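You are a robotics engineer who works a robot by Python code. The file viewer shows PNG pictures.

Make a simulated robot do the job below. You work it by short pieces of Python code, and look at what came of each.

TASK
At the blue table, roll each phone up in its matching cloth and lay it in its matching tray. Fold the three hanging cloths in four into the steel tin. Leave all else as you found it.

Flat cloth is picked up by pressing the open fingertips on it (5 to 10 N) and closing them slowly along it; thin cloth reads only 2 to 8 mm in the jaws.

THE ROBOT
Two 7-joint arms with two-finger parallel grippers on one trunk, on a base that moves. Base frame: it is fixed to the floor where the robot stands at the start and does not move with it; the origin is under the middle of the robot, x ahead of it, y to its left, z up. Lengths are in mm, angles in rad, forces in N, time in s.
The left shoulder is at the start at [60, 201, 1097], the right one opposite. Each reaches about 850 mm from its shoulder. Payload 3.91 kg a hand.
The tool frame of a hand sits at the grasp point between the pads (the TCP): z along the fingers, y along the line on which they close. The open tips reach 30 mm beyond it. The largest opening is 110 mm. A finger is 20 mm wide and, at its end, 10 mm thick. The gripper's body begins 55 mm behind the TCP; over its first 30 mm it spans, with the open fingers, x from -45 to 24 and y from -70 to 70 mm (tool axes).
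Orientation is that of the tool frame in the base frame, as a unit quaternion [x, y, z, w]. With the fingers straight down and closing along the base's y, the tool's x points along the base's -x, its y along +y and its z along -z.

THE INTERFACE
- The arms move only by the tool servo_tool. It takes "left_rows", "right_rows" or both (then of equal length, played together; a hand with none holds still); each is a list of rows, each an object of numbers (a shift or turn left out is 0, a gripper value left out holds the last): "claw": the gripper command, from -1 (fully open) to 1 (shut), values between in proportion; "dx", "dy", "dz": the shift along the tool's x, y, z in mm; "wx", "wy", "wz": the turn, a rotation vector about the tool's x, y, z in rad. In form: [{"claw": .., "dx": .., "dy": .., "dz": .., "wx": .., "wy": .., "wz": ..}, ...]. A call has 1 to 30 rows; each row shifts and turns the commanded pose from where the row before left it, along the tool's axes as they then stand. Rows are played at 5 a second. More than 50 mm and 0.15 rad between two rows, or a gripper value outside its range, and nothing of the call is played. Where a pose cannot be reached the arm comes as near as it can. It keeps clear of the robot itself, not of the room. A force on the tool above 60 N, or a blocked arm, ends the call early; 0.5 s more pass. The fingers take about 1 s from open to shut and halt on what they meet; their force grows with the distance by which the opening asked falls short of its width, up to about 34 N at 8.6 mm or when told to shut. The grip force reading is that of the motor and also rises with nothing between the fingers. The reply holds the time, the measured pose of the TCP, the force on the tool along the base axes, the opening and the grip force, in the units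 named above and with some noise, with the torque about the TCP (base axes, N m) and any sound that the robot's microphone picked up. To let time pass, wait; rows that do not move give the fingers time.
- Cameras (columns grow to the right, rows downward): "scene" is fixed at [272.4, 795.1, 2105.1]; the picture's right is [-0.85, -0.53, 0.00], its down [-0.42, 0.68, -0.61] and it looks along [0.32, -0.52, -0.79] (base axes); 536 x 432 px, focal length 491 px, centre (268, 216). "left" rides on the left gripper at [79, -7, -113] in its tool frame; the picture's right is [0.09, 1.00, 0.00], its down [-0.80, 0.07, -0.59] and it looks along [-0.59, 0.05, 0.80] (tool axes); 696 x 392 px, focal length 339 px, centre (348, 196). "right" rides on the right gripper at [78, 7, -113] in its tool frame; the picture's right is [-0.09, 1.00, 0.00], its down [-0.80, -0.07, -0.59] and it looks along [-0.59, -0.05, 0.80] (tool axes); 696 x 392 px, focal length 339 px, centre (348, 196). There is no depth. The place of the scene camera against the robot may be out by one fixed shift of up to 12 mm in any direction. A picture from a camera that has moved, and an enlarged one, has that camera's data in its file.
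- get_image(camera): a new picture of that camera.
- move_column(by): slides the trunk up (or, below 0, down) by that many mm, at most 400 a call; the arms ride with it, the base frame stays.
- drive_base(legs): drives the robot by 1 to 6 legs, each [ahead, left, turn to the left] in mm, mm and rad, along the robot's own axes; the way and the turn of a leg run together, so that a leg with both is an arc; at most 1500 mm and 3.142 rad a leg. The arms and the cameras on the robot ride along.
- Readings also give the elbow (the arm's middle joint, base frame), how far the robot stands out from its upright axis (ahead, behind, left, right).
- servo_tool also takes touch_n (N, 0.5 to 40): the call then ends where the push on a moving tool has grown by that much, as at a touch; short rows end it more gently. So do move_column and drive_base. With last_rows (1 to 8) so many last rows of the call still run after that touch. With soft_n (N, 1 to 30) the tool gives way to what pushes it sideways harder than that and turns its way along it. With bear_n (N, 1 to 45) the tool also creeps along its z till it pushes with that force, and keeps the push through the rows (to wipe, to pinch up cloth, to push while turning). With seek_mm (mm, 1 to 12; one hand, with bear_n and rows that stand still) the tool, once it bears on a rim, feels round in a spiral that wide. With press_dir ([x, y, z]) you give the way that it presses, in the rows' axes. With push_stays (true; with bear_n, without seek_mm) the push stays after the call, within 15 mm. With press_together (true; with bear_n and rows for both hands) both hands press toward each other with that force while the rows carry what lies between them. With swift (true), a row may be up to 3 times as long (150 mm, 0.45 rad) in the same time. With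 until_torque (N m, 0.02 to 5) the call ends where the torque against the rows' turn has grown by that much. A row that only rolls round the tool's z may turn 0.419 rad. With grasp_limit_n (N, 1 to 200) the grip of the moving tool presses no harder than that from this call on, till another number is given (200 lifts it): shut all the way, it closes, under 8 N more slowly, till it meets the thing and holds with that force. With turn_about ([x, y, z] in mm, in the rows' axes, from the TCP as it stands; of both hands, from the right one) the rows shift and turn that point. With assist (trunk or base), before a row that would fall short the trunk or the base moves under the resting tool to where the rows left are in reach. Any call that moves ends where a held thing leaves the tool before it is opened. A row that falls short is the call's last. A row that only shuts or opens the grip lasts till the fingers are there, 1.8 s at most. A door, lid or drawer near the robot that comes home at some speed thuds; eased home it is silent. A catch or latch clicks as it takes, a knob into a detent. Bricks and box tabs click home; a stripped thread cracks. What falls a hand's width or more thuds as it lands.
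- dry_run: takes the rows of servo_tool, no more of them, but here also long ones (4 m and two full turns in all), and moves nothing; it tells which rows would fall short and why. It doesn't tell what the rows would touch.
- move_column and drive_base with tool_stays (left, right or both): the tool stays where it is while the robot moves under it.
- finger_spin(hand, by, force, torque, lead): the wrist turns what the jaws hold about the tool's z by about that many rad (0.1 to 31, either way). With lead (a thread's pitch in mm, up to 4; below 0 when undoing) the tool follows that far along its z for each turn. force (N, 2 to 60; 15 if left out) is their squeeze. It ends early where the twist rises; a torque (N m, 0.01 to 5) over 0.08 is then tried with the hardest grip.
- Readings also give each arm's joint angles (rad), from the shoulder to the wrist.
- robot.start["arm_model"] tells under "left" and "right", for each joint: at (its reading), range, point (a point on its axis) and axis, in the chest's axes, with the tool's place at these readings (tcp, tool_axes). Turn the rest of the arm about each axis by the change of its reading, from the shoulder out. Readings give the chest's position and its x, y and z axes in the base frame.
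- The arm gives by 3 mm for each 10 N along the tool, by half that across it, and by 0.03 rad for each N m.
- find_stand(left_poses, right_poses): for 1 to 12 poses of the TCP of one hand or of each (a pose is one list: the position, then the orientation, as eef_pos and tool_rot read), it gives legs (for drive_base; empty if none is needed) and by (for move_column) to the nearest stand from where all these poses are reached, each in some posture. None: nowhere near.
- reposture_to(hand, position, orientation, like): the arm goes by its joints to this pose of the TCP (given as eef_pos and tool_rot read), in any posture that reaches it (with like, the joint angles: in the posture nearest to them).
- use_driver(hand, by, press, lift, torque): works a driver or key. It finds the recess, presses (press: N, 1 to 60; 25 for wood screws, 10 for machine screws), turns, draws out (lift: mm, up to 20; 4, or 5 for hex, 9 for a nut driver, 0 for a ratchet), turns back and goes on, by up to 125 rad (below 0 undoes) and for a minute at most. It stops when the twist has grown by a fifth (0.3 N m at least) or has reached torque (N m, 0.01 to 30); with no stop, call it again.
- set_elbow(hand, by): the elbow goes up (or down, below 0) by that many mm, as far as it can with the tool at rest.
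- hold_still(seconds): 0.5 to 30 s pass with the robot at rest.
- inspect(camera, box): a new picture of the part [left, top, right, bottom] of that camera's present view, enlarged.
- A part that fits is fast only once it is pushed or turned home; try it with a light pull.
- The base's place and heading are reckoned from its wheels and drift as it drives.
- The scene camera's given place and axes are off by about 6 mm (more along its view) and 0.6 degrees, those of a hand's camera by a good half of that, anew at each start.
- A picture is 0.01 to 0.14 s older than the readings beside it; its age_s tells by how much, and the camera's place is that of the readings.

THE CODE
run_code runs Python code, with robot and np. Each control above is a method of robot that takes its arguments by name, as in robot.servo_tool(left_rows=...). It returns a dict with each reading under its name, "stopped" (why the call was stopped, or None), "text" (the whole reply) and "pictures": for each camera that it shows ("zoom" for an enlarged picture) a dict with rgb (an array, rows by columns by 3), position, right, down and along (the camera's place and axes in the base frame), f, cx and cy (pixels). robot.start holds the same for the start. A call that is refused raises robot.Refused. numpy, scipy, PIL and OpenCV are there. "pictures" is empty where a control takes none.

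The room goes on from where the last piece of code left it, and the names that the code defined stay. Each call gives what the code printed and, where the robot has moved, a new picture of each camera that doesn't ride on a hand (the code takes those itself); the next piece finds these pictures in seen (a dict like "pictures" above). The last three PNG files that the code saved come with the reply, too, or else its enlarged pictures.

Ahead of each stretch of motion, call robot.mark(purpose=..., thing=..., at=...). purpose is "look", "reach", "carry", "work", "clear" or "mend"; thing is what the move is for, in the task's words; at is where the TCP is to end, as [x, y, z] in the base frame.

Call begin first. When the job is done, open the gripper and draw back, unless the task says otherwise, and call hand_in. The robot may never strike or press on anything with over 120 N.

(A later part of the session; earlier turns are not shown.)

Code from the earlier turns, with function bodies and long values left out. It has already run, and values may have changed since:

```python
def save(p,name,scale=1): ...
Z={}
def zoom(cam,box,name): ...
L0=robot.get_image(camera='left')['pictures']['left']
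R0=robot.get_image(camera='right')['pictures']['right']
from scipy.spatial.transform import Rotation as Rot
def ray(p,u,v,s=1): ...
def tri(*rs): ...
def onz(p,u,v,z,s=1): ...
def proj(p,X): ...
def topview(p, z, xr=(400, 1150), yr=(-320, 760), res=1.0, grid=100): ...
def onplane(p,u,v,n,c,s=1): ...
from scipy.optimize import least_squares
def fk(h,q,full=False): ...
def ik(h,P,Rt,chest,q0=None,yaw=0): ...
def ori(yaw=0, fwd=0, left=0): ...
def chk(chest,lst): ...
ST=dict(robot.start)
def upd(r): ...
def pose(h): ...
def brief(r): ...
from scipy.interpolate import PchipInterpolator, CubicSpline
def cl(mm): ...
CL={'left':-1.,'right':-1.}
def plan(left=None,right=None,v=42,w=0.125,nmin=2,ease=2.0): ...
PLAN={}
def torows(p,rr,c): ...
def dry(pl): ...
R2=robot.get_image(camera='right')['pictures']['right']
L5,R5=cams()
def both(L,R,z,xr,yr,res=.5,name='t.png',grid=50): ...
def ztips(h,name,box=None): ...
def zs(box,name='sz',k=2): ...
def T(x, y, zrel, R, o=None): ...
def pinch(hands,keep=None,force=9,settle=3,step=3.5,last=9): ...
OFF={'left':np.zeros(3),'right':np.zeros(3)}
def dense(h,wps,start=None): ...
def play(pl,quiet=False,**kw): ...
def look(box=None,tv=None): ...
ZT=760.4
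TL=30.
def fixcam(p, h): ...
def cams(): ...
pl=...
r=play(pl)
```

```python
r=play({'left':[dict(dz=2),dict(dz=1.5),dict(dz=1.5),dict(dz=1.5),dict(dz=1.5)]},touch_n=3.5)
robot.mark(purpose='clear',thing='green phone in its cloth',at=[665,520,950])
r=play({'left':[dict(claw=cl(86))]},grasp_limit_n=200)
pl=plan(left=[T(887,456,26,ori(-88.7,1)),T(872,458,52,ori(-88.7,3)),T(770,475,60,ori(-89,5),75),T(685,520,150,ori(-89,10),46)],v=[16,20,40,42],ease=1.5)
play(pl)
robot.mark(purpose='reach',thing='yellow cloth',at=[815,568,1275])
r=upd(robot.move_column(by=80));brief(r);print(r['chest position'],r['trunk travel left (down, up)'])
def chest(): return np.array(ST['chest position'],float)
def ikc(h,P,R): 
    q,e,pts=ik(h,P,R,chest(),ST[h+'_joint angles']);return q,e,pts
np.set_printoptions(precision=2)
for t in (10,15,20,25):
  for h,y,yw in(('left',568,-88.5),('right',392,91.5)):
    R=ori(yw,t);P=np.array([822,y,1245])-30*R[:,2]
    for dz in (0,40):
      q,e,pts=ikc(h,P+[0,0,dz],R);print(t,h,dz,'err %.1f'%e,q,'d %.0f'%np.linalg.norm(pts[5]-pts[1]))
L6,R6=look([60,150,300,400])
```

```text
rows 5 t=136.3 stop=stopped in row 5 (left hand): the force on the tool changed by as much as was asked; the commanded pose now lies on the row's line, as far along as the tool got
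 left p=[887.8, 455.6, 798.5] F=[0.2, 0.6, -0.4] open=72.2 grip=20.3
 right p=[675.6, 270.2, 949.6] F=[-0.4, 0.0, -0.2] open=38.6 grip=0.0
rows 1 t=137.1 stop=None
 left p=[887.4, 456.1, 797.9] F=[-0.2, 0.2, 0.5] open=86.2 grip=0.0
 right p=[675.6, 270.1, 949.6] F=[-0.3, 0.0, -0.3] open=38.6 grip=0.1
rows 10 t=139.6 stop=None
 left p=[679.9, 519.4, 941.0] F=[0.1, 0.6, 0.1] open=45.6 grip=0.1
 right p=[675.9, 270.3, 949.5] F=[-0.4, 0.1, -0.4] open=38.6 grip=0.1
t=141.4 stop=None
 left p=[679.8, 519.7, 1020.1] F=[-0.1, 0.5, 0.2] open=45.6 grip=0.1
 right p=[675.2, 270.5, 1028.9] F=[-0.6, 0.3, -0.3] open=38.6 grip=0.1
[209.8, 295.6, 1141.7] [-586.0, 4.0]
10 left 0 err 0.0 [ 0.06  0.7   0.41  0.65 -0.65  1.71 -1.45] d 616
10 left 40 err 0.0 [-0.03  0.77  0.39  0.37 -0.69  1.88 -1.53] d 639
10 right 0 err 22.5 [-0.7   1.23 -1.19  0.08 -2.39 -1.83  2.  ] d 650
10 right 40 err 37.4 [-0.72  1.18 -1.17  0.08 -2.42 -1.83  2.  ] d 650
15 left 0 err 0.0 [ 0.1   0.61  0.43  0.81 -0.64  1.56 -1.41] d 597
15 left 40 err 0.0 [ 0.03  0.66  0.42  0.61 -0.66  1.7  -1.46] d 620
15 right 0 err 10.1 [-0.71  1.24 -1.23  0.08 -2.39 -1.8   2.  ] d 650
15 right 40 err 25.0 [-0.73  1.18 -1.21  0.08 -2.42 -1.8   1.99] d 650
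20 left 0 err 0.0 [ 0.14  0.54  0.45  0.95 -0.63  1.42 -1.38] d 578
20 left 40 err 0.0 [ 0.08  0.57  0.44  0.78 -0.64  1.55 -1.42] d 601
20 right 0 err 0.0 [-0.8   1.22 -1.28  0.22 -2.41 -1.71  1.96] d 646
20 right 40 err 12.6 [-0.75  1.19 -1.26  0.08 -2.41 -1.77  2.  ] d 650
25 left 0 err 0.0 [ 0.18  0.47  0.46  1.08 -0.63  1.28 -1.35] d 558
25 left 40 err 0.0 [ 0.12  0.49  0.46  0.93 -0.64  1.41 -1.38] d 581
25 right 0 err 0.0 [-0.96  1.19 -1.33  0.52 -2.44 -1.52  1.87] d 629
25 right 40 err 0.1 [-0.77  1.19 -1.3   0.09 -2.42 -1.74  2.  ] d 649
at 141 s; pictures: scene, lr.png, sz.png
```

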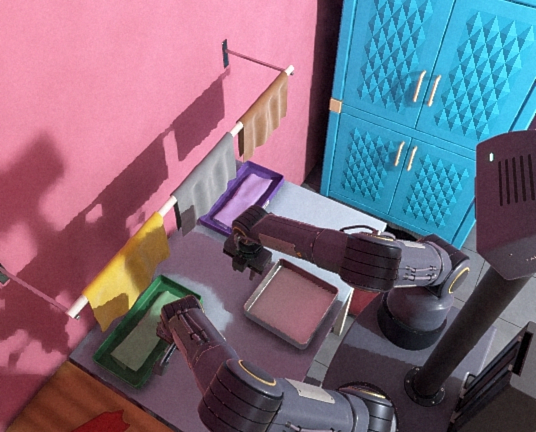

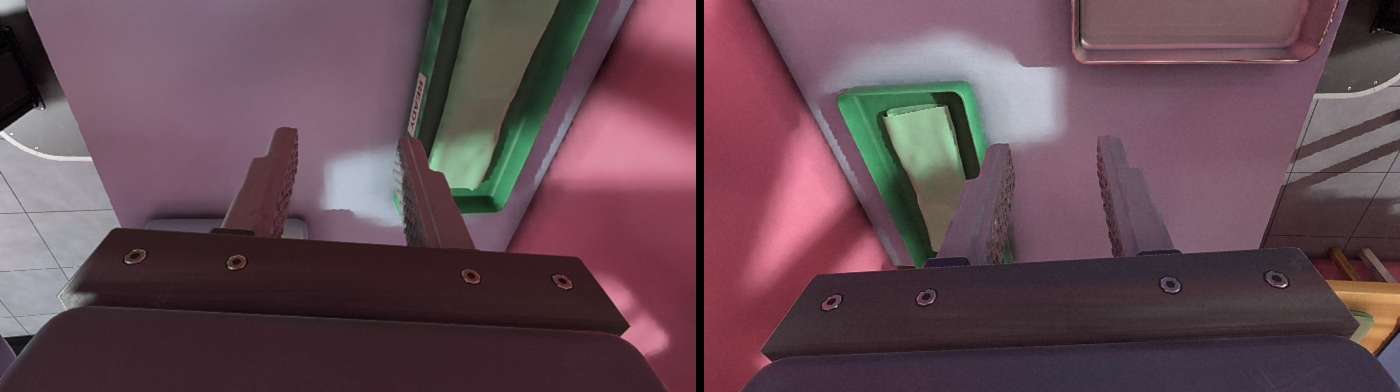

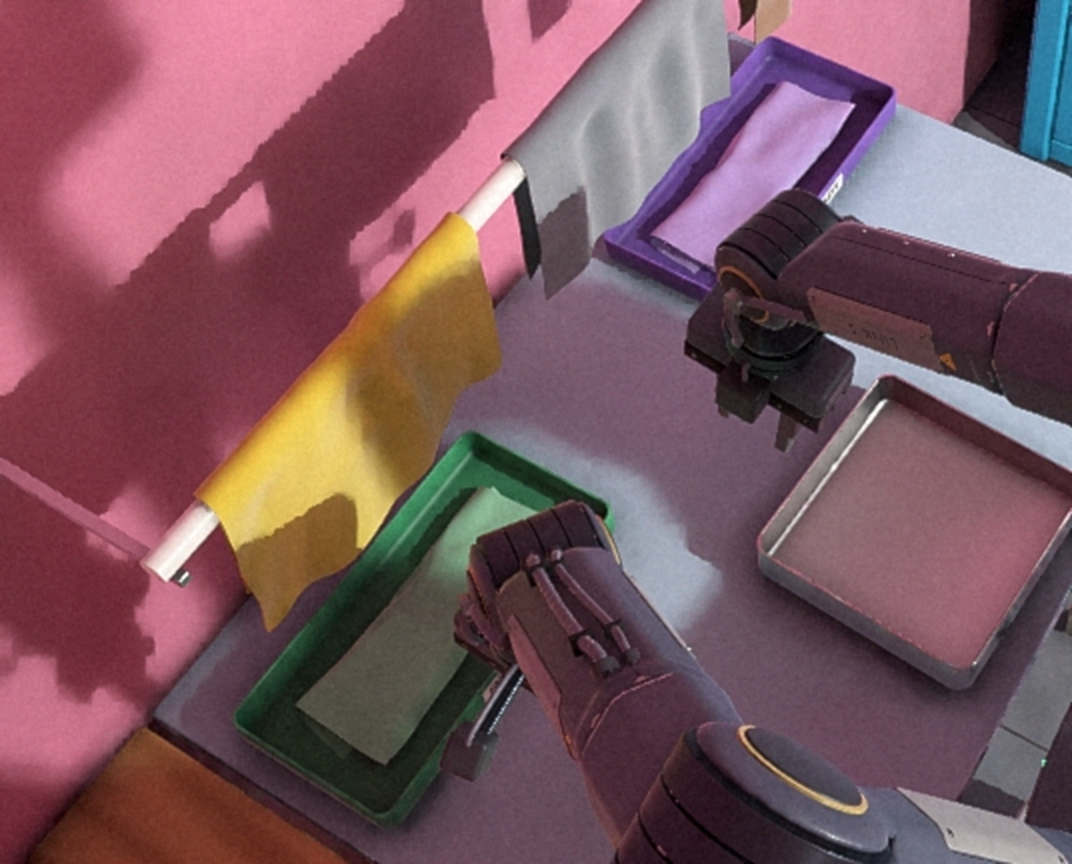

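```python
print(ST['left_joint angles'],ST['right_joint angles'],ST['right_elbow'],ST['left_elbow'])
r=upd(robot.drive_base(legs=[[0,42,0]]));brief(r);print(r['robot x, y, heading'],r['chest position'])
def A(x,y,z,R,o=None):
    # waypoint by absolute fingertip position
    return (np.array([x,y,z],float)-TL*R[:,2],R,o)
pl=plan(left=[A(690,566,1130,ori(-88.5,15),46),A(715,570,1260,ori(-88.5,22),46),A(775,570,1302,ori(-88.5,22),46)],
        right=[A(690,355,1130,ori(91.5,15),46),A(715,385,1260,ori(91.5,22),46),A(775,388,1302,ori(91.5,22),46)],v=[44,44,30])
dry(pl)
```

```text
[0.253, 0.485, 0.339, 1.876, -0.756, 0.789, -0.995] [-1.232, 1.14, -1.211, 1.71, -2.33, -0.96, 1.377] [370.0, 316.0, 1374.0] [421.0, 635.0, 1409.0]
t=142.7 stop=None
 left p=[679.7, 561.8, 1020.0] F=[0.0, 0.4, -0.2] open=45.6 grip=0.1
 right p=[675.6, 312.9, 1029.7] F=[-0.3, 0.1, 0.0] open=38.6 grip=0.1
[206.4, 337.6, -0.0] [209.6, 337.6, 1141.7]
11 every row is in reach
at 143 s; pictures: scene
```

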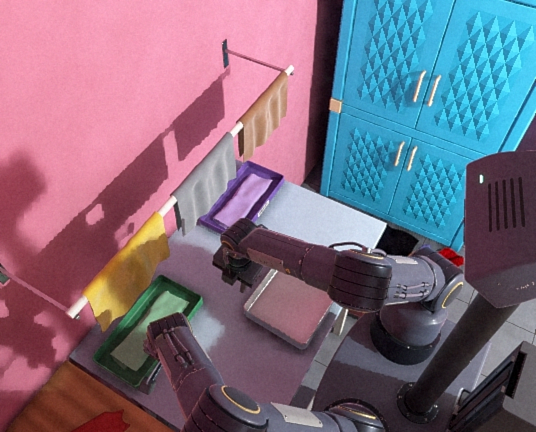

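```python
pl=plan(left=[A(690,566,1130,ori(-88.5,15),46),A(712,570,1250,ori(-88.5,22),46),A(752,570,1296,ori(-88.5,22),46)],
        right=[A(690,355,1130,ori(91.5,15),46),A(712,385,1250,ori(91.5,22),46),A(752,388,1296,ori(91.5,22),46)],v=[44,44,30])
r=play(pl);print(ST['left_joint angles'],ST['right_joint angles'],ST['right_elbow'],ST['left_elbow'])
La,Ra=cams();save(La,'l.png',2);save(Ra,'r.png',2)
```

```text
rows 11 t=145.3 stop=None
 left p=[740.6, 569.2, 1324.1] F=[-0.1, 0.5, 0.0] open=45.6 grip=0.0
 right p=[740.4, 386.7, 1323.3] F=[-0.6, 0.3, -0.4] open=46.6 grip=0.0
[0.093, 0.314, 0.489, 1.161, -0.599, 1.45, -1.258] [-1.178, 1.03, -1.457, 0.808, -2.48, -1.58, 1.74] [378.0, 325.0, 1397.0] [373.0, 656.0, 1441.0]
at 145 s; pictures: scene, l.png, r.png
```

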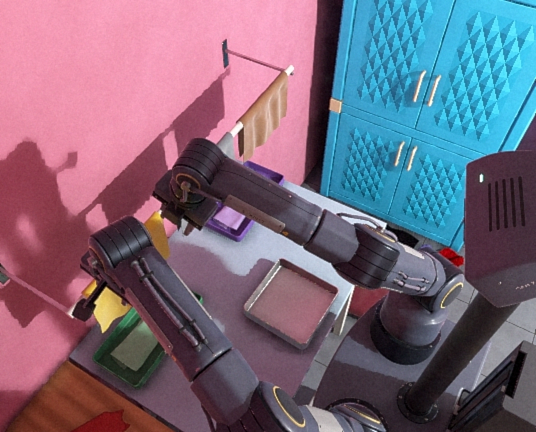

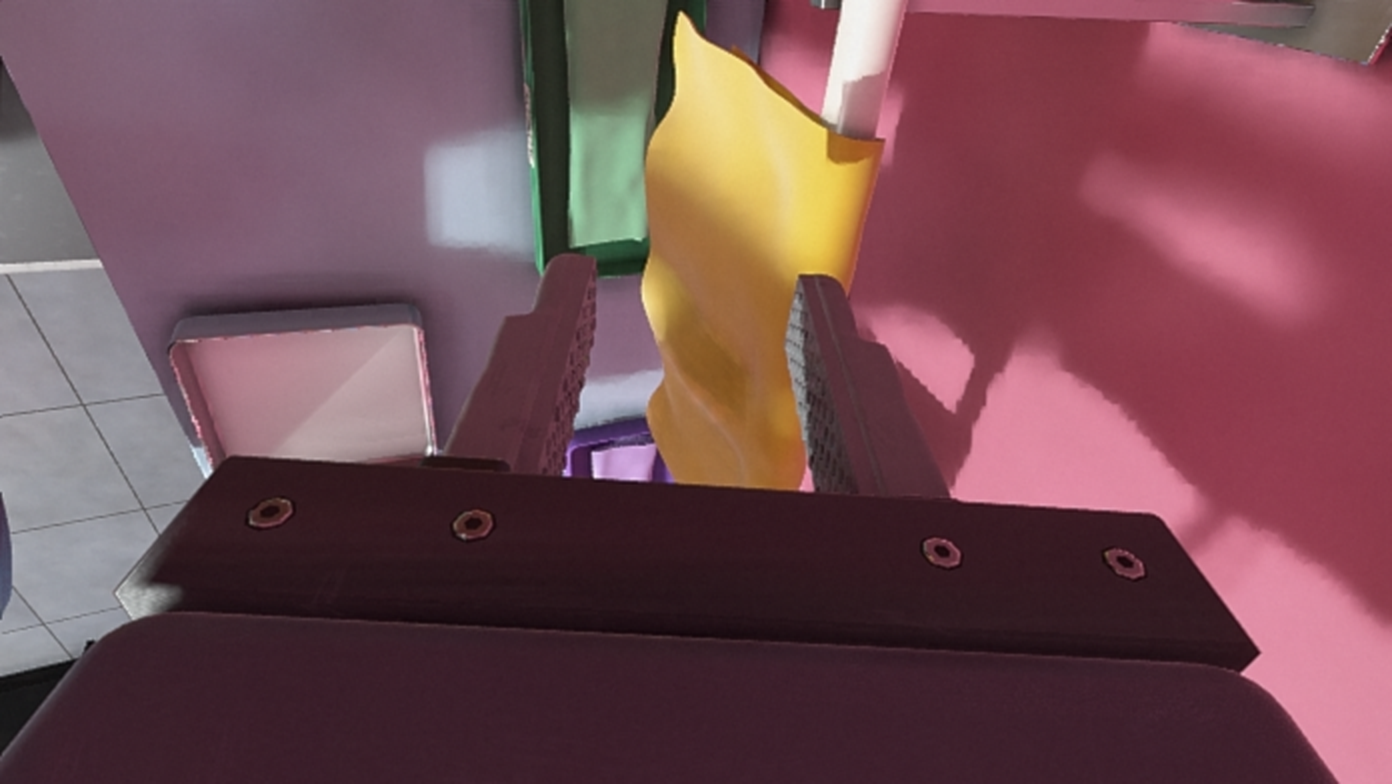

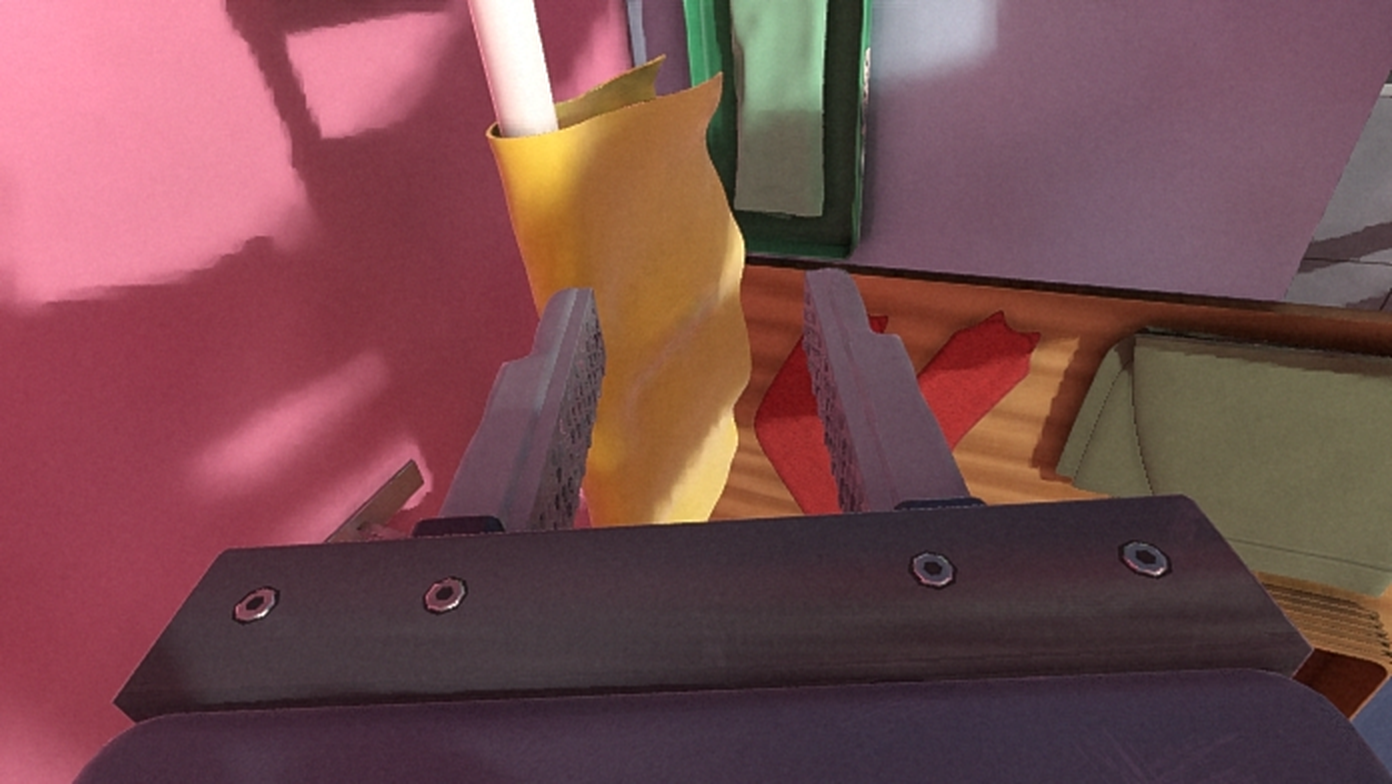

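```python
np.set_printoptions(precision=1)
# known points (from close views) and their scene pixels
def fixR(p):
    p=dict(p);ax=0.805*np.array(p['along'])-0.593*np.array(p['down'])*1.0;p['position']=p['position']+5*ax/np.linalg.norm(ax);return p
K=[(onz(L5,650,153,761,1.6),Z['s1z'],(498,122),2),
   (onz(fixR(R5),470,157,761,1.6),Z['zb'],(280,103),1),
   (np.array([783.8,598,761]),Z['za'],(191,341),1),
   (np.array([791.5,346,761]),Z['s1z'],(166,597),2),
   (onz(fixR(R2),822,477,769,2),Z['s1z'],(361,563),2),
   (onz(fixR(R2),608,489,769,2),Z['s1z'],(245,498),2),
   (onz(fixR(R2),393,262,769,2),Z['s1z'],(268,329),2),
   (onz(fixR(R0),452,133,761,1.6),Z['zb'],(454,181),1),
   (onz(L0,672,139,761,1.6),Z['za'],(508,302),1),
   ]
# left fingertip (outer corner toward the robot) at the second stand
K.append((np.array([535.5-10,246.5+55+9,1304.5-30]),Z['s1z'],(733,183),2))
def adj(p,x):
    Rm=Rot.from_rotvec(x[3:]).as_matrix();q=dict(p);q['position']=p['position']+x[:3]
    for k in('right','down','along'):q[k]=Rm@p[k]
    return q
def res(x):
    o=[]
    for X,p,uv,s in K:
        oo,d=ray(adj(p,x),*uv,s);o+=list(np.cross(X-oo,d)/1.5)
    return np.r_[o,x[:3]/9,x[3:]/0.01]
s=least_squares(res,np.zeros(6));SX=s.x;print(SX[:3],np.degrees(SX[3:]),[round(np.linalg.norm(s.fun[3*i:3*i+3])*1.5,1) for i in range(len(K))])
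Zy,Zg,Zb=[adj(Z[k],SX) for k in('zy','zg','zbr')]
E=[(La,(838,0),2),(La,(822,118),2),(La,(906,0),2),(La,(875,135),2),(Ra,(468,0),2),(Ra,(497,125),2),(Ra,(535,0),2),(Ra,(556,125),2),
   (Zy,(194,679),2),(Zy,(288,575),2),(Zy,(238,710),2),(Zy,(324,613),2),(Zg,(187,641),2),(Zg,(279,535),2),(Zg,(222,678),2),(Zg,(315,570),2),(Zg,(664,112),2),(Zg,(724,42),2),(Zg,(692,145),2),(Zg,(756,78),2)]
def rres(x):
    o=np.array([x[0],400,x[1]]);a=np.array([x[2],1,0]);a/=np.linalg.norm(a);out=[]
    for p,uv,s in E:
        oo,d=ray(p,*uv,s);n=np.cross(a,d);n/=np.linalg.norm(n);out.append(abs((oo-o)@n)-x[3])
    return out
s=least_squares(rres,[825,1243,-.026,9]);RX=s.x;print(RX,RX[2]*100,s.fun)
print('front L',tri(ray(La,682,12,2),ray(Zy,408,796,2)),'back L',tri(ray(La,735,47,2),ray(Zy,375,729,2)),'front R',tri(ray(Ra,722,73,2),ray(Zy,795,353,2)))
print('top L',tri(ray(La,884,141,2),ray(Zy,284,567,2)),'top R',tri(ray(Ra,490,136,2),ray(Zy,710,95,2)))
print('back R',[onplane(Ra,665,56,[1,0,0],x,2) for x in (825,835,845)])
```

```text
[  7.8  -7.2 -13.4] [ 0.4 -0.2 -0.2] [np.float64(2.0), np.float64(1.6), np.float64(3.4), np.float64(1.7), np.float64(3.1), np.float64(1.1), np.float64(0.9), np.float64(2.3), np.float64(1.9), np.float64(0.6)]
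[ 823.1 1246.5   -0.     8.5] -2.5088677409491913 [ 1.2 -0.5 -0.2  0.  -0.2  0.4  0.7 -0.5  0.2  0.2 -0.1 -0.  -0.5  0.4 -0.2 -0.8 -0.6  0.2 -0.6  0.7]
front L (array([ 818.6,  603.4, 1100.9]), array([0.9, 0.9])) back L (array([ 842.7,  591.8, 1110.3]), array([1., 1.])) front R (array([ 814.7,  374.8, 1105.3]), array([0.1, 0.1]))
top L (array([ 832.2,  591.2, 1246.9]), array([0.9, 0.9])) top R (array([ 834.8,  361.8, 1251.6]), array([0.2, 0.2]))
back R [array([ 825. ,  360.4, 1143.9]), array([ 835. ,  364.5, 1122.4]), array([ 845. ,  368.7, 1101. ])]
at 145 s; pictures: none, as the robot has not moved
```

```python
def railpt(y): return np.array([RX[0]+RX[2]*(y-400),y,RX[1]])
def RW(y,R,d,o=None):
    # fingertips d mm past the rail's axis along the tool
    return A(*(railpt(y)+R[:,2]*d),R,o)
RLr,RRr=ori(-88.55,20),ori(91.45,20)
pl=plan(left=[RW(570,RLr,-38,44),RW(570,RLr,-14,44),RW(570,RLr,3,44)],right=[RW(383,RRr,-38,44),RW(383,RRr,-14,44),RW(383,RRr,3,44)],v=[20,14,10],ease=1.5)
dry(pl);r=play(pl)
Lb,Rb=cams();save(Lb,'l.png',2);save(Rb,'r.png',2)
```

```text
8 every row is in reach
rows 8 t=147.3 stop=None
 left p=[810.1, 569.7, 1272.3] F=[-0.2, 0.3, 0.2] open=45.6 grip=0.1
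 right p=[814.8, 383.2, 1272.7] F=[-0.7, -0.1, -0.4] open=43.6 grip=0.1
at 147 s; pictures: scene, l.png, r.png
```

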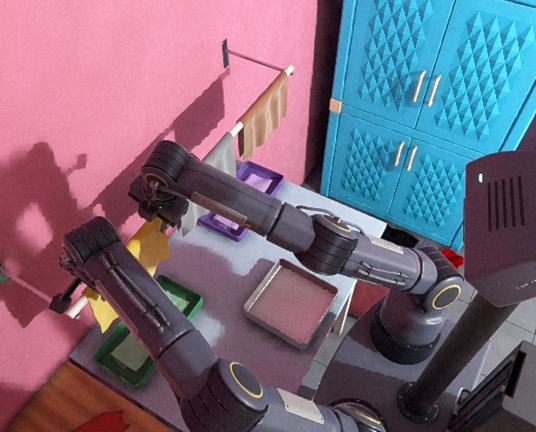

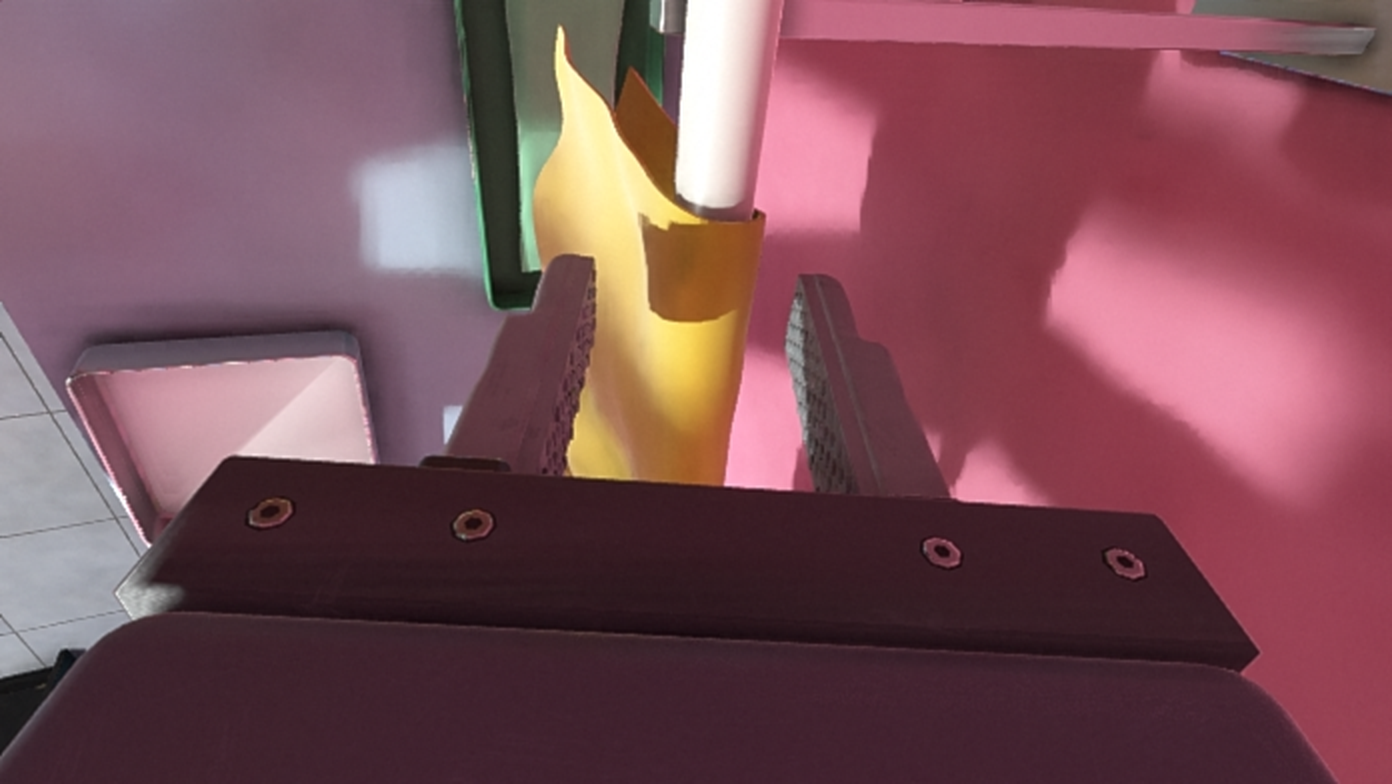

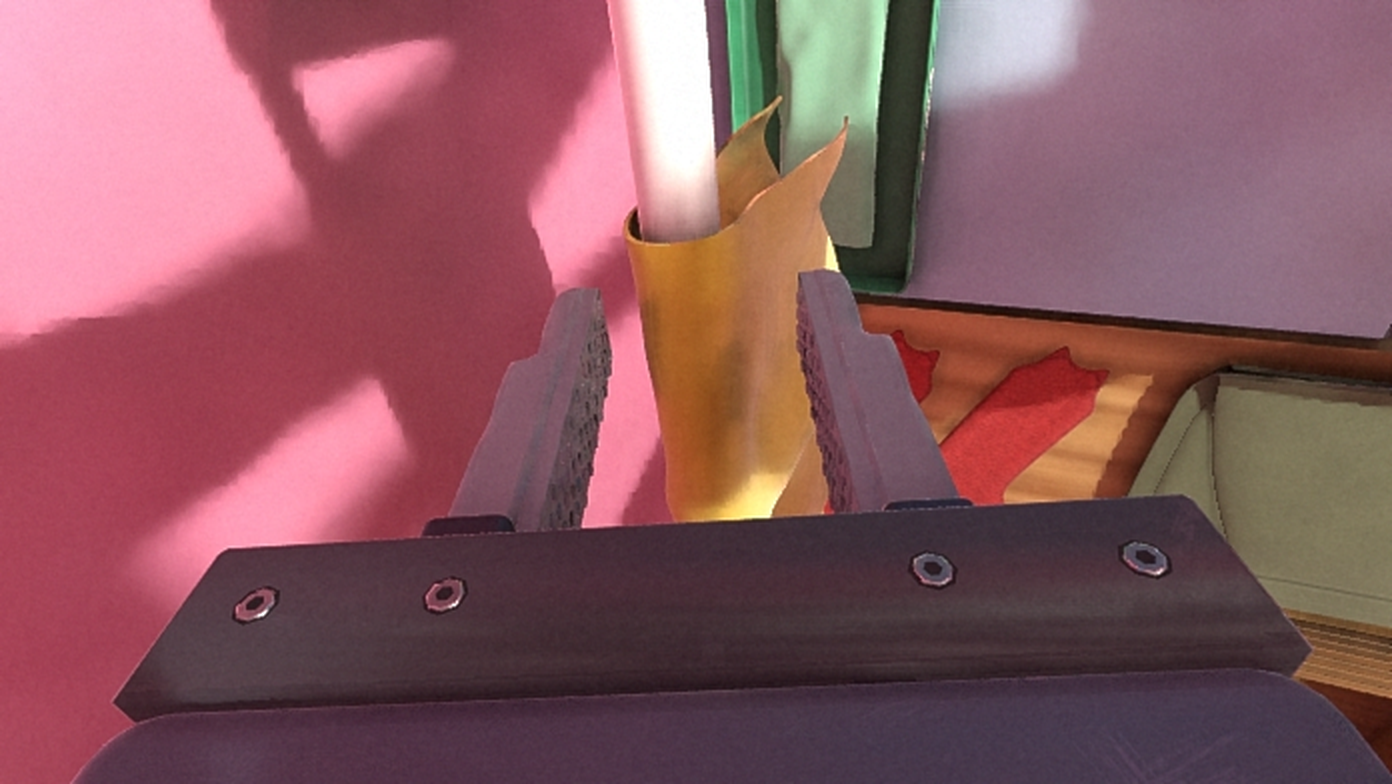

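```python
def fitrail(E,y0,x0=(823,1246),slope=-.0251):
    def f(x):
        o=np.array([x[0],y0,x[1]]);a=np.array([slope,1,0]);a/=np.linalg.norm(a);out=[]
        for p,uv in E:
            oo,d=ray(p,*uv,2);n=np.cross(a,d);n/=np.linalg.norm(n);out.append(abs((oo-o)@n)-x[2])
        return out
    s=least_squares(f,[*x0,8.5]);return s.x,s.fun
EL=[(La,(838,0)),(La,(822,118)),(La,(906,0)),(La,(875,135)),(Lb,(686,0)),(Lb,(676,190)),(Lb,(784,0)),(Lb,(752,205))]
ER=[(Ra,(468,0)),(Ra,(497,125)),(Ra,(535,0)),(Ra,(556,125)),(Rb,(608,0)),(Rb,(639,205)),(Rb,(706,0)),(Rb,(720,215))]
for h,Ee,y,cam,tips in(('left',EL,570,Lb,[(596,258),(799,275)]),('right',ER,383,Rb,[(599,289),(799,272)])):
    x,f=fitrail(Ee,y);p,R=pose(h);rel=R.T@(np.array([x[0],y,x[1]])-p)
    tp=[R.T@(onplane(cam,u,v,R[:,0],R[:,0]@p+10,2)-p) for u,v in tips]
    print(h,x,f,'rail in tool',rel,'tips',tp)
print('fl',tri(ray(La,682,12,2),ray(Lb,561,26,2)),'bl',tri(ray(La,735,47,2),ray(Lb,631,68,2)))
print('fr',tri(ray(Ra,722,73,2),ray(Rb,847,118,2)),'br',tri(ray(Ra,665,56,2),ray(Rb,780,97,2)))
```

```text
left [ 825.6 1236.5    9.1] [ 0.9 -0.8 -0.1  0.1  0.3 -0.4  0.2 -0.2] rail in tool [ 0.3  2.2 39. ] tips [array([ 10. , -23.6,  30.9]), array([10. , 23.2, 30.4])]
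right [ 829.4 1238.6    9. ] [-0.3  0.4  0.6 -0.6  0.1 -0.1  0.2 -0.2] rail in tool [ 0.2 -2.  37.1] tips [array([ 10. , -21.6,  28.4]), array([10. , 23.4, 28.8])]
fl (array([ 815.9,  605.2, 1108.5]), array([0.1, 0.1])) bl (array([ 839.6,  594.1, 1117. ]), array([0.2, 0.2]))
fr (array([ 816.2,  375.8, 1102.1]), array([0.3, 0.3])) br (array([ 839.8,  366.6, 1112.1]), array([0., 0.]))
at 147 s; pictures: none, as the robot has not moved
```

```python
play({'left':[dict(dy=1.2,dz=5),dict(dy=1.2,dz=5.5)],'right':[dict(dy=-1.5,dz=5),dict(dy=-1.4,dz=5.5)]},touch_n=4)
r=play({'left':[dict(claw=1.0)]*2,'right':[dict(claw=1.0)]*2},grasp_limit_n=7)
for h in('left','right'): print(h,pose(h)[1].T@np.array(r[h+'_ft_force']),r.get(h+'_mean force'))
ztips('left','lz');ztips('right','rz')
```

```text
rows 2 t=148.8 stop=None
 left p=[815.5, 569.3, 1263.9] F=[-0.6, 0.3, -0.1] open=45.6 grip=0.1
 right p=[821.2, 383.0, 1263.7] F=[-0.7, 0.1, -0.1] open=43.6 grip=0.1
rows 2 t=151.2 stop=None
 left p=[815.8, 569.7, 1264.2] F=[1.9, 0.1, 2.7] open=20.6 grip=7.9
 right p=[821.1, 383.2, 1264.1] F=[-2.8, 0.2, -0.4] open=21.8 grip=8.3
left [ 0.   2.7 -1.9] [0.28, 0.48, 0.53]
right [-0.3  2.8 -0.6] [-1.36, 0.0, -0.36]
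at 152 s; pictures: scene, lz.png, rz.png
```

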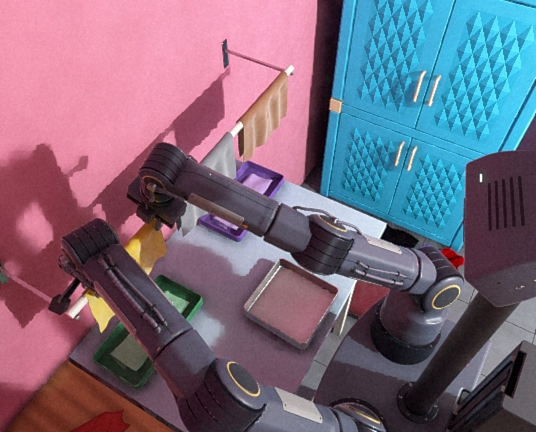

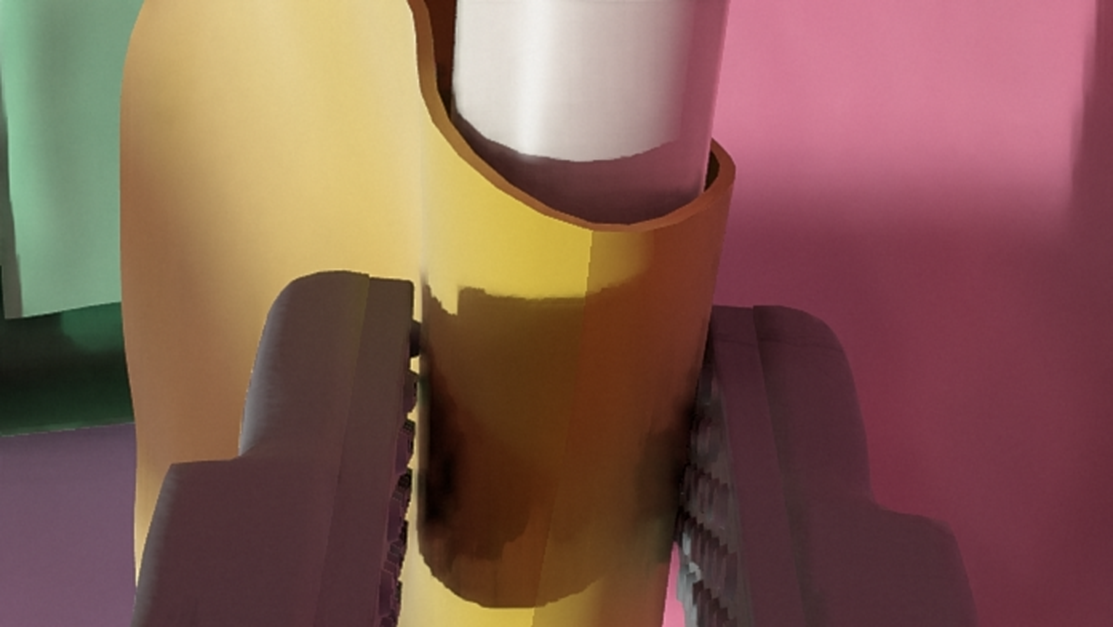

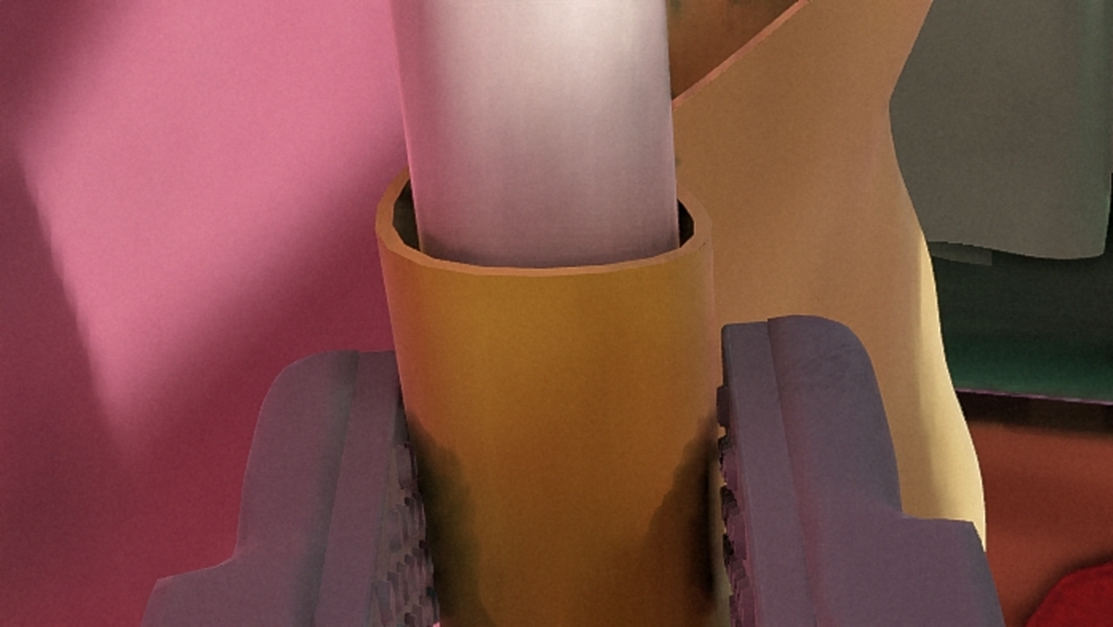

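```python
robot.mark(purpose='work',thing='yellow cloth',at=[808,570,1285])
rows=[dict(claw=1.0,dy=0.4,dz=-1.2)]+[dict(claw=1.0,dz=-1.2)]*4
r=play({'left':rows,'right':rows})
for h in('left','right'): print(h,pose(h)[1].T@np.array(r[h+'_ft_force']))
ztips('left','lz');ztips('right','rz')
```

```text
rows 5 t=153.2 stop=None
 left p=[814.4, 569.6, 1268.2] F=[1.3, 0.9, -3.3] open=20.4 grip=7.9
 right p=[819.5, 383.2, 1269.0] F=[-0.4, 0.3, -2.1] open=20.6 grip=4.4
left [0.9 0.1 3.5]
right [-0.3  1.1  1.8]
at 154 s; pictures: scene, lz.png, rz.png
```

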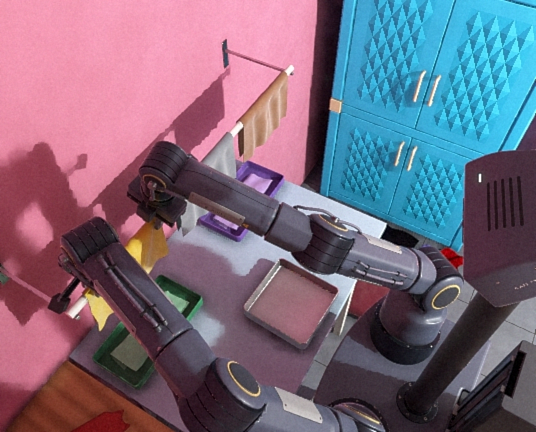

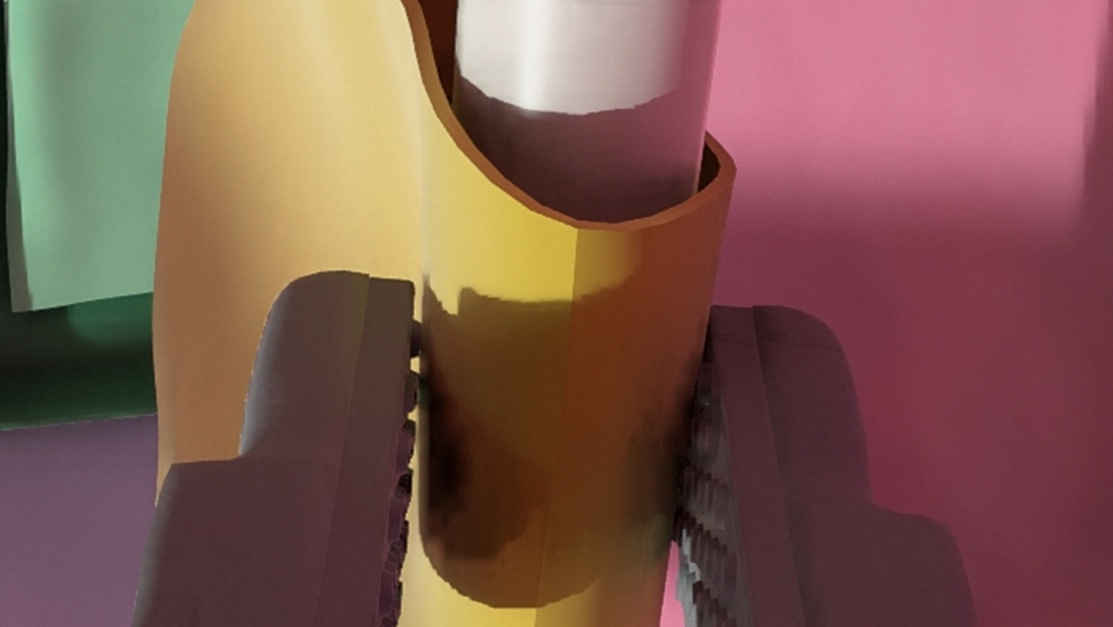

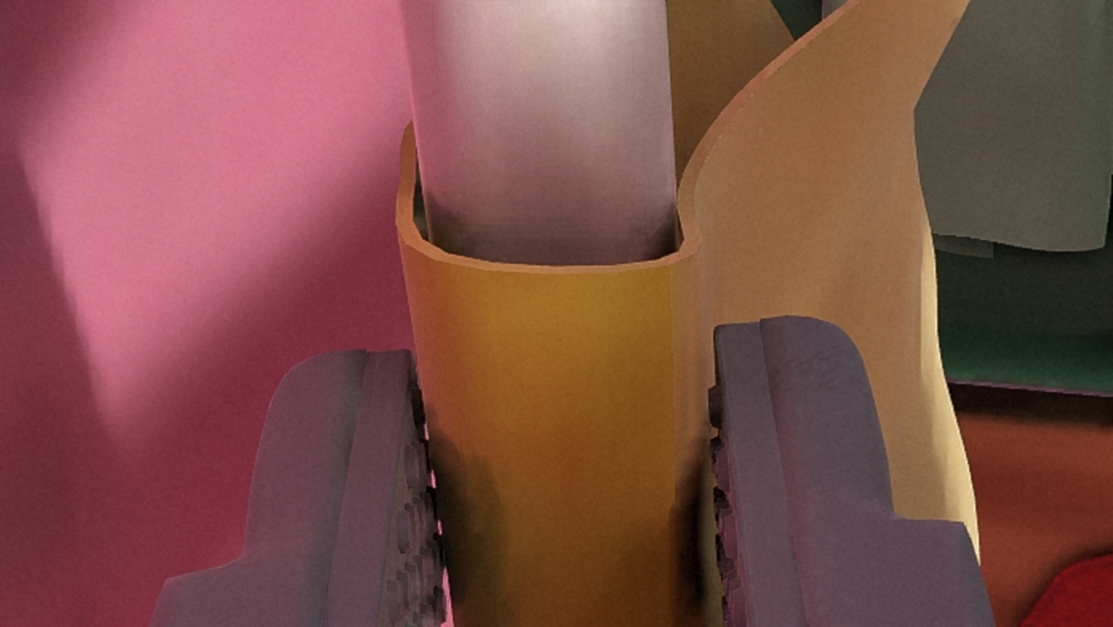

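```python
rows=[dict(claw=1.0,dz=-0.5)]*2+[dict(claw=1.0,dz=-1.3)]*12
r=play({'left':rows,'right':rows},grasp_limit_n=200)
for h in('left','right'): print(h,pose(h)[1].T@np.array(r[h+'_ft_force']))
print([k for k in r if k not in robot.start])
ztips('left','lz');ztips('right','rz');look()
```

```text
rows 14 t=157.9 stop=None
 left p=[808.2, 569.6, 1285.1] F=[0.1, 0.5, 0.0] open=2.8 grip=16.0
 right p=[812.3, 383.2, 1285.2] F=[-0.8, -0.1, -0.3] open=3.2 grip=7.9
left [0.5 0.1 0. ]
right [0.1 0.9 0. ]
["left joints allow a turn about the tool's z of", "right joints allow a turn about the tool's z of"]
at 158 s; pictures: scene, lz.png, rz.png, lr.png
```

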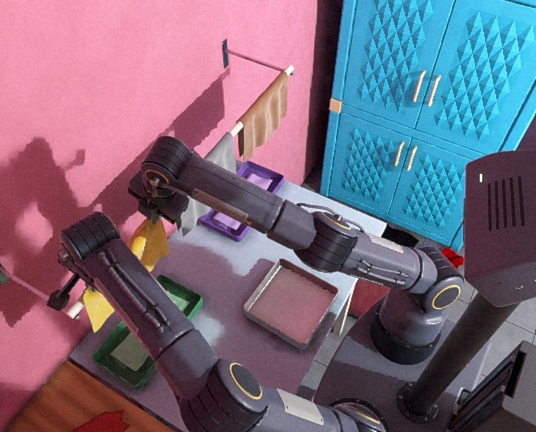

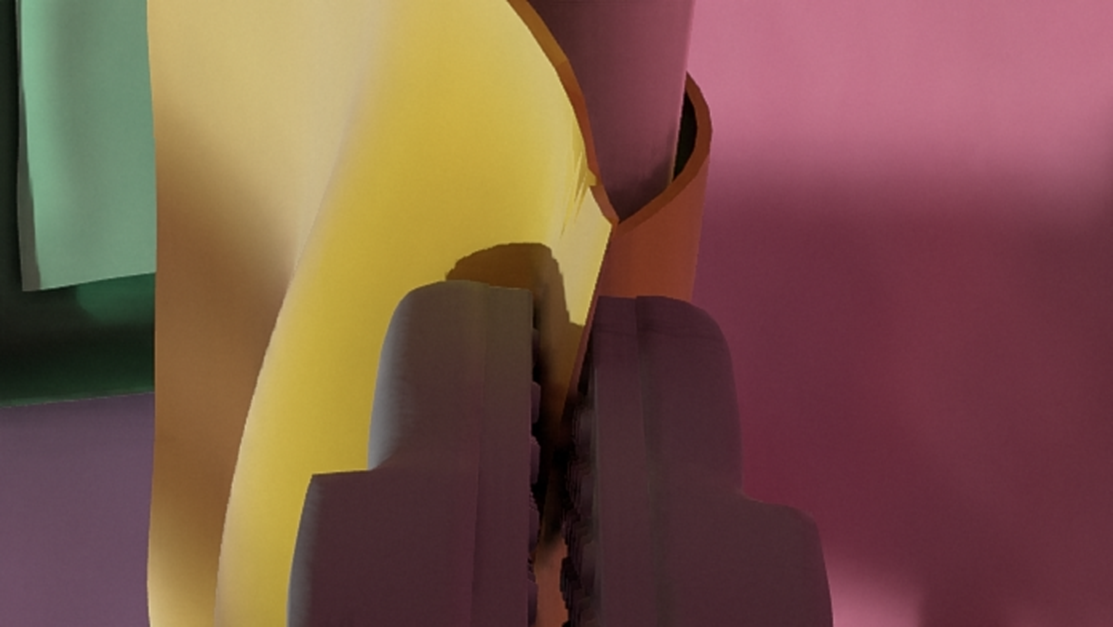

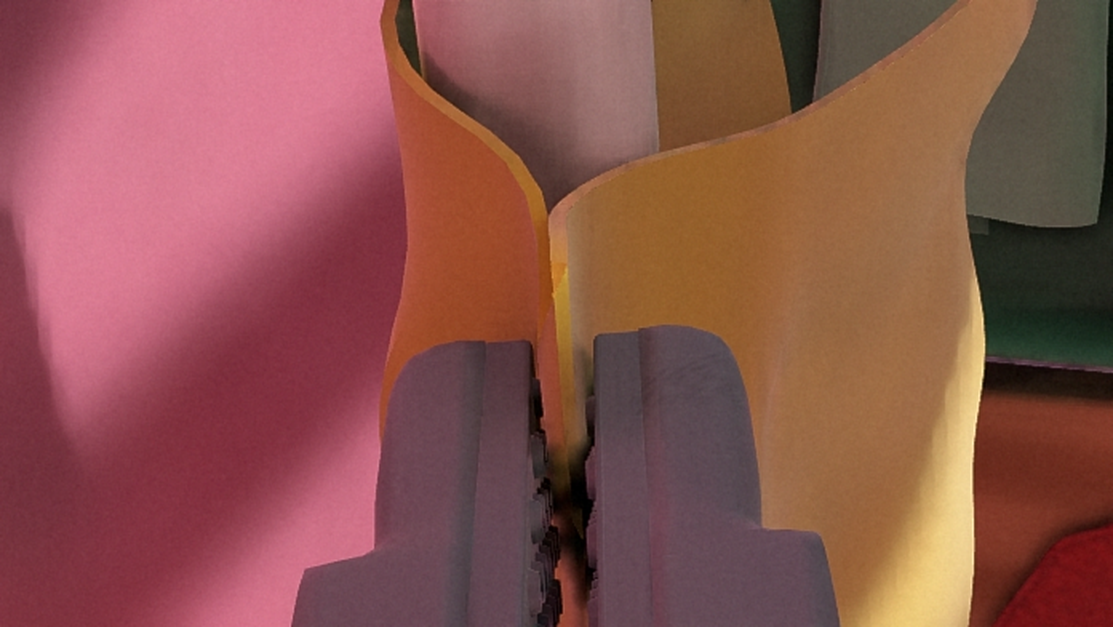

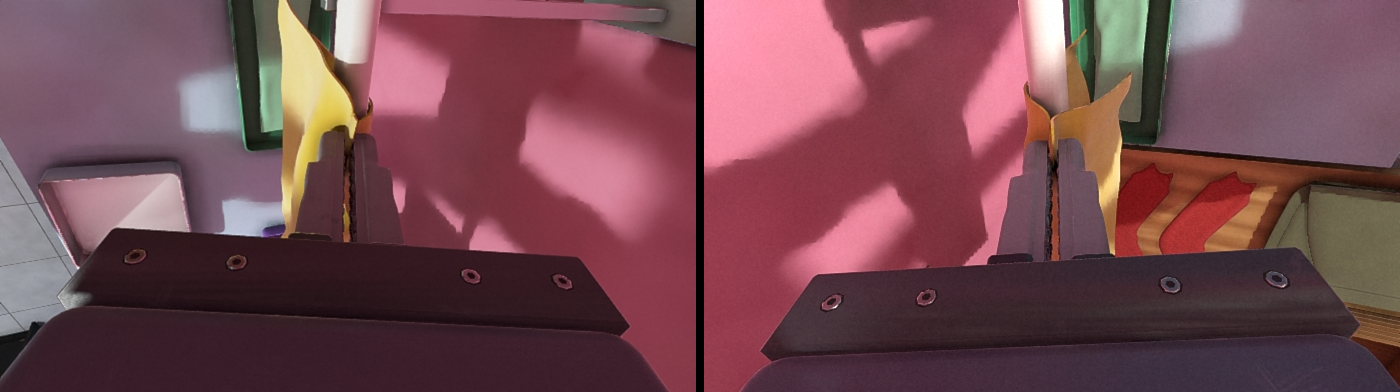

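```python
def tipof(h):
    p,R=pose(h);return p+OFF[h]+TL*R[:,2]
def pairpose(c,psi,tilt,s,lean=0):
    Rz=Rot.from_euler('z',psi,degrees=True).as_matrix();u=Rz@[0,1,0];out={}
    for h,sg in(('left',1),('right',-1)):
        R=Rz@Rot.from_euler('y',-tilt,degrees=True).as_matrix()@Rot.from_euler('x',-sg*lean,degrees=True).as_matrix()@ori(-sg*90)
        out[h]=(np.array(c)+sg*u*s/2-TL*R[:,2],R)
    return out
def pairnow():
    a,b=tipof('left'),tipof('right');d=a-b;psi=np.degrees(np.arctan2(-d[0],d[1]))
    f=Rot.from_euler('z',psi,degrees=True).apply([1,0,0]);u=d/np.linalg.norm(d)
    zl,zr=pose('left')[1][:,2],pose('right')[1][:,2];z=zl+zr
    return np.r_[(a+b)/2,psi,np.degrees(np.arctan2(z@f,-z[2])),np.linalg.norm(d),np.degrees(np.arcsin((zr-zl)@u/2))]
def pairplan(wps,v=40,w=.12,ease=2.0,opens=None):
    # wps: x,y,z (tips' middle), psi, tilt, spacing, lean
    W=np.vstack([pairnow()]+[np.array(x,float) for x in wps]);m=len(W);vs=np.broadcast_to(v,m-1)
    PP=[pairpose(x[:3],*x[3:]) for x in W]
    seg=[max(max(np.linalg.norm(PP[i+1][h][0]-PP[i][h][0])/vs[i],Rot.from_matrix(PP[i][h][1].T@PP[i+1][h][1]).magnitude()/w,.3) for h in PP[0]) for i in range(m-1)]
    Tt=np.r_[0,np.cumsum(seg)];n=max(2,int(np.ceil(Tt[-1]+ease)))
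    while True:
        tt=(np.arange(n*20)+.5)/20;e=min(ease,n/2);sp=np.clip(np.minimum(tt,n-tt)/e,0,1);s=np.r_[0,np.cumsum(sp)][::20];s=s/s[-1]*Tt[-1]
        X=PchipInterpolator(Tt,W)(s);out={};ok=True
        for h in('left','right'):
            ps=[pairpose(x[:3],*x[3:])[h] for x in X];p0,R0_=pose(h);p0=p0+OFF[h]
            dp=p0-ps[0][0];dr=Rot.from_matrix(ps[0][1].T@R0_).as_rotvec();k=np.clip(1-np.arange(n+1)/min(n,5),0,1)
            p=np.array([a[0]+dp*kk for a,kk in zip(ps,k)]);rr=[a[1]@Rot.from_rotvec(dr*kk).as_matrix() for a,kk in zip(ps,k)]
            c=np.full(n+1,CL[h]) if opens is None else np.interp(s,Tt,[CL[h]]+[cl(o) for o in opens])
            out[h]=torows(p,rr,c);PLAN[h]=(p,rr,c)
            for x in out[h]:
                if np.linalg.norm([x['dx'],x['dy'],x['dz']])>49.5 or np.linalg.norm([x['wx'],x['wy'],x['wz']])>0.148: ok=False
        if ok: return out
        n+=1
s0=pairnow();print(s0);S=s0[5]
wY=[(792,476,1310,1.5,23,S,0),(695,474,1345,2,20,S,0),(635,450,1230,28,10,S,0),(605,385,1030,68,3,S,0),(595,322,ZT+150,90,0,S,0)]
pl=pairplan(wY,v=[22,30,44,44,40]);dry(pl)
pl2=pairplan(wY+[(595,372,ZT+112,90,-5,S,0),(595,435,ZT+55,90,-15,S,0),(595,488,ZT+11,90,-24,S,0)],v=200,w=.14);dry(pl2)
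```

```text
[ 820.7  476.3 1257.     1.3   20.3  186.4    0. ]
23 every row is in reach
77 every row is in reach
at 158 s; pictures: scene
```

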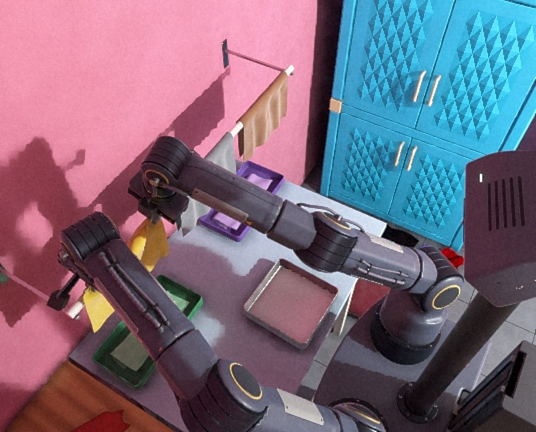

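```python
def dryall(hands=('left','right')):
    out={}
    for h in hands:
        p,rr,c=PLAN[h];idx=np.unique(np.linspace(0,len(p)-1,min(len(p),31)).round().astype(int))
        out[h+'_rows']=torows(p[idx],[rr[i] for i in idx],c[idx])
    t=robot.dry_run(**out)['text'];print(t);return 'every row' in t
ok=dryall()
if ok:
    robot.mark(purpose='carry',thing='yellow cloth',at=[502,500,800])
    r=play(pairplan(wY,v=[22,30,44,44,40]))
    print(ST['left_joint angles'],ST['right_joint angles'],ST['left_elbow'],ST['right_elbow'])
    L6,R6=look([140,240,360,432]);save(R6,'r.png',1.6)
```

```text
every row is in reach
rows 23 t=163.7 stop=None
 left p=[502.3, 320.9, 940.0] F=[-0.1, 0.7, 0.3] open=2.8 grip=16.3
 right p=[687.8, 323.1, 940.4] F=[-0.2, -0.1, -0.3] open=2.8 grip=7.0
[-0.503, 0.824, 0.253, 2.124, -0.84, 0.628, 1.492] [-0.951, 1.185, -0.864, 1.571, -2.499, -0.869, -0.035] [486.0, 503.0, 1399.0] [449.0, 329.0, 1349.0]
at 164 s; pictures: scene, lr.png, sz.png, r.png
```

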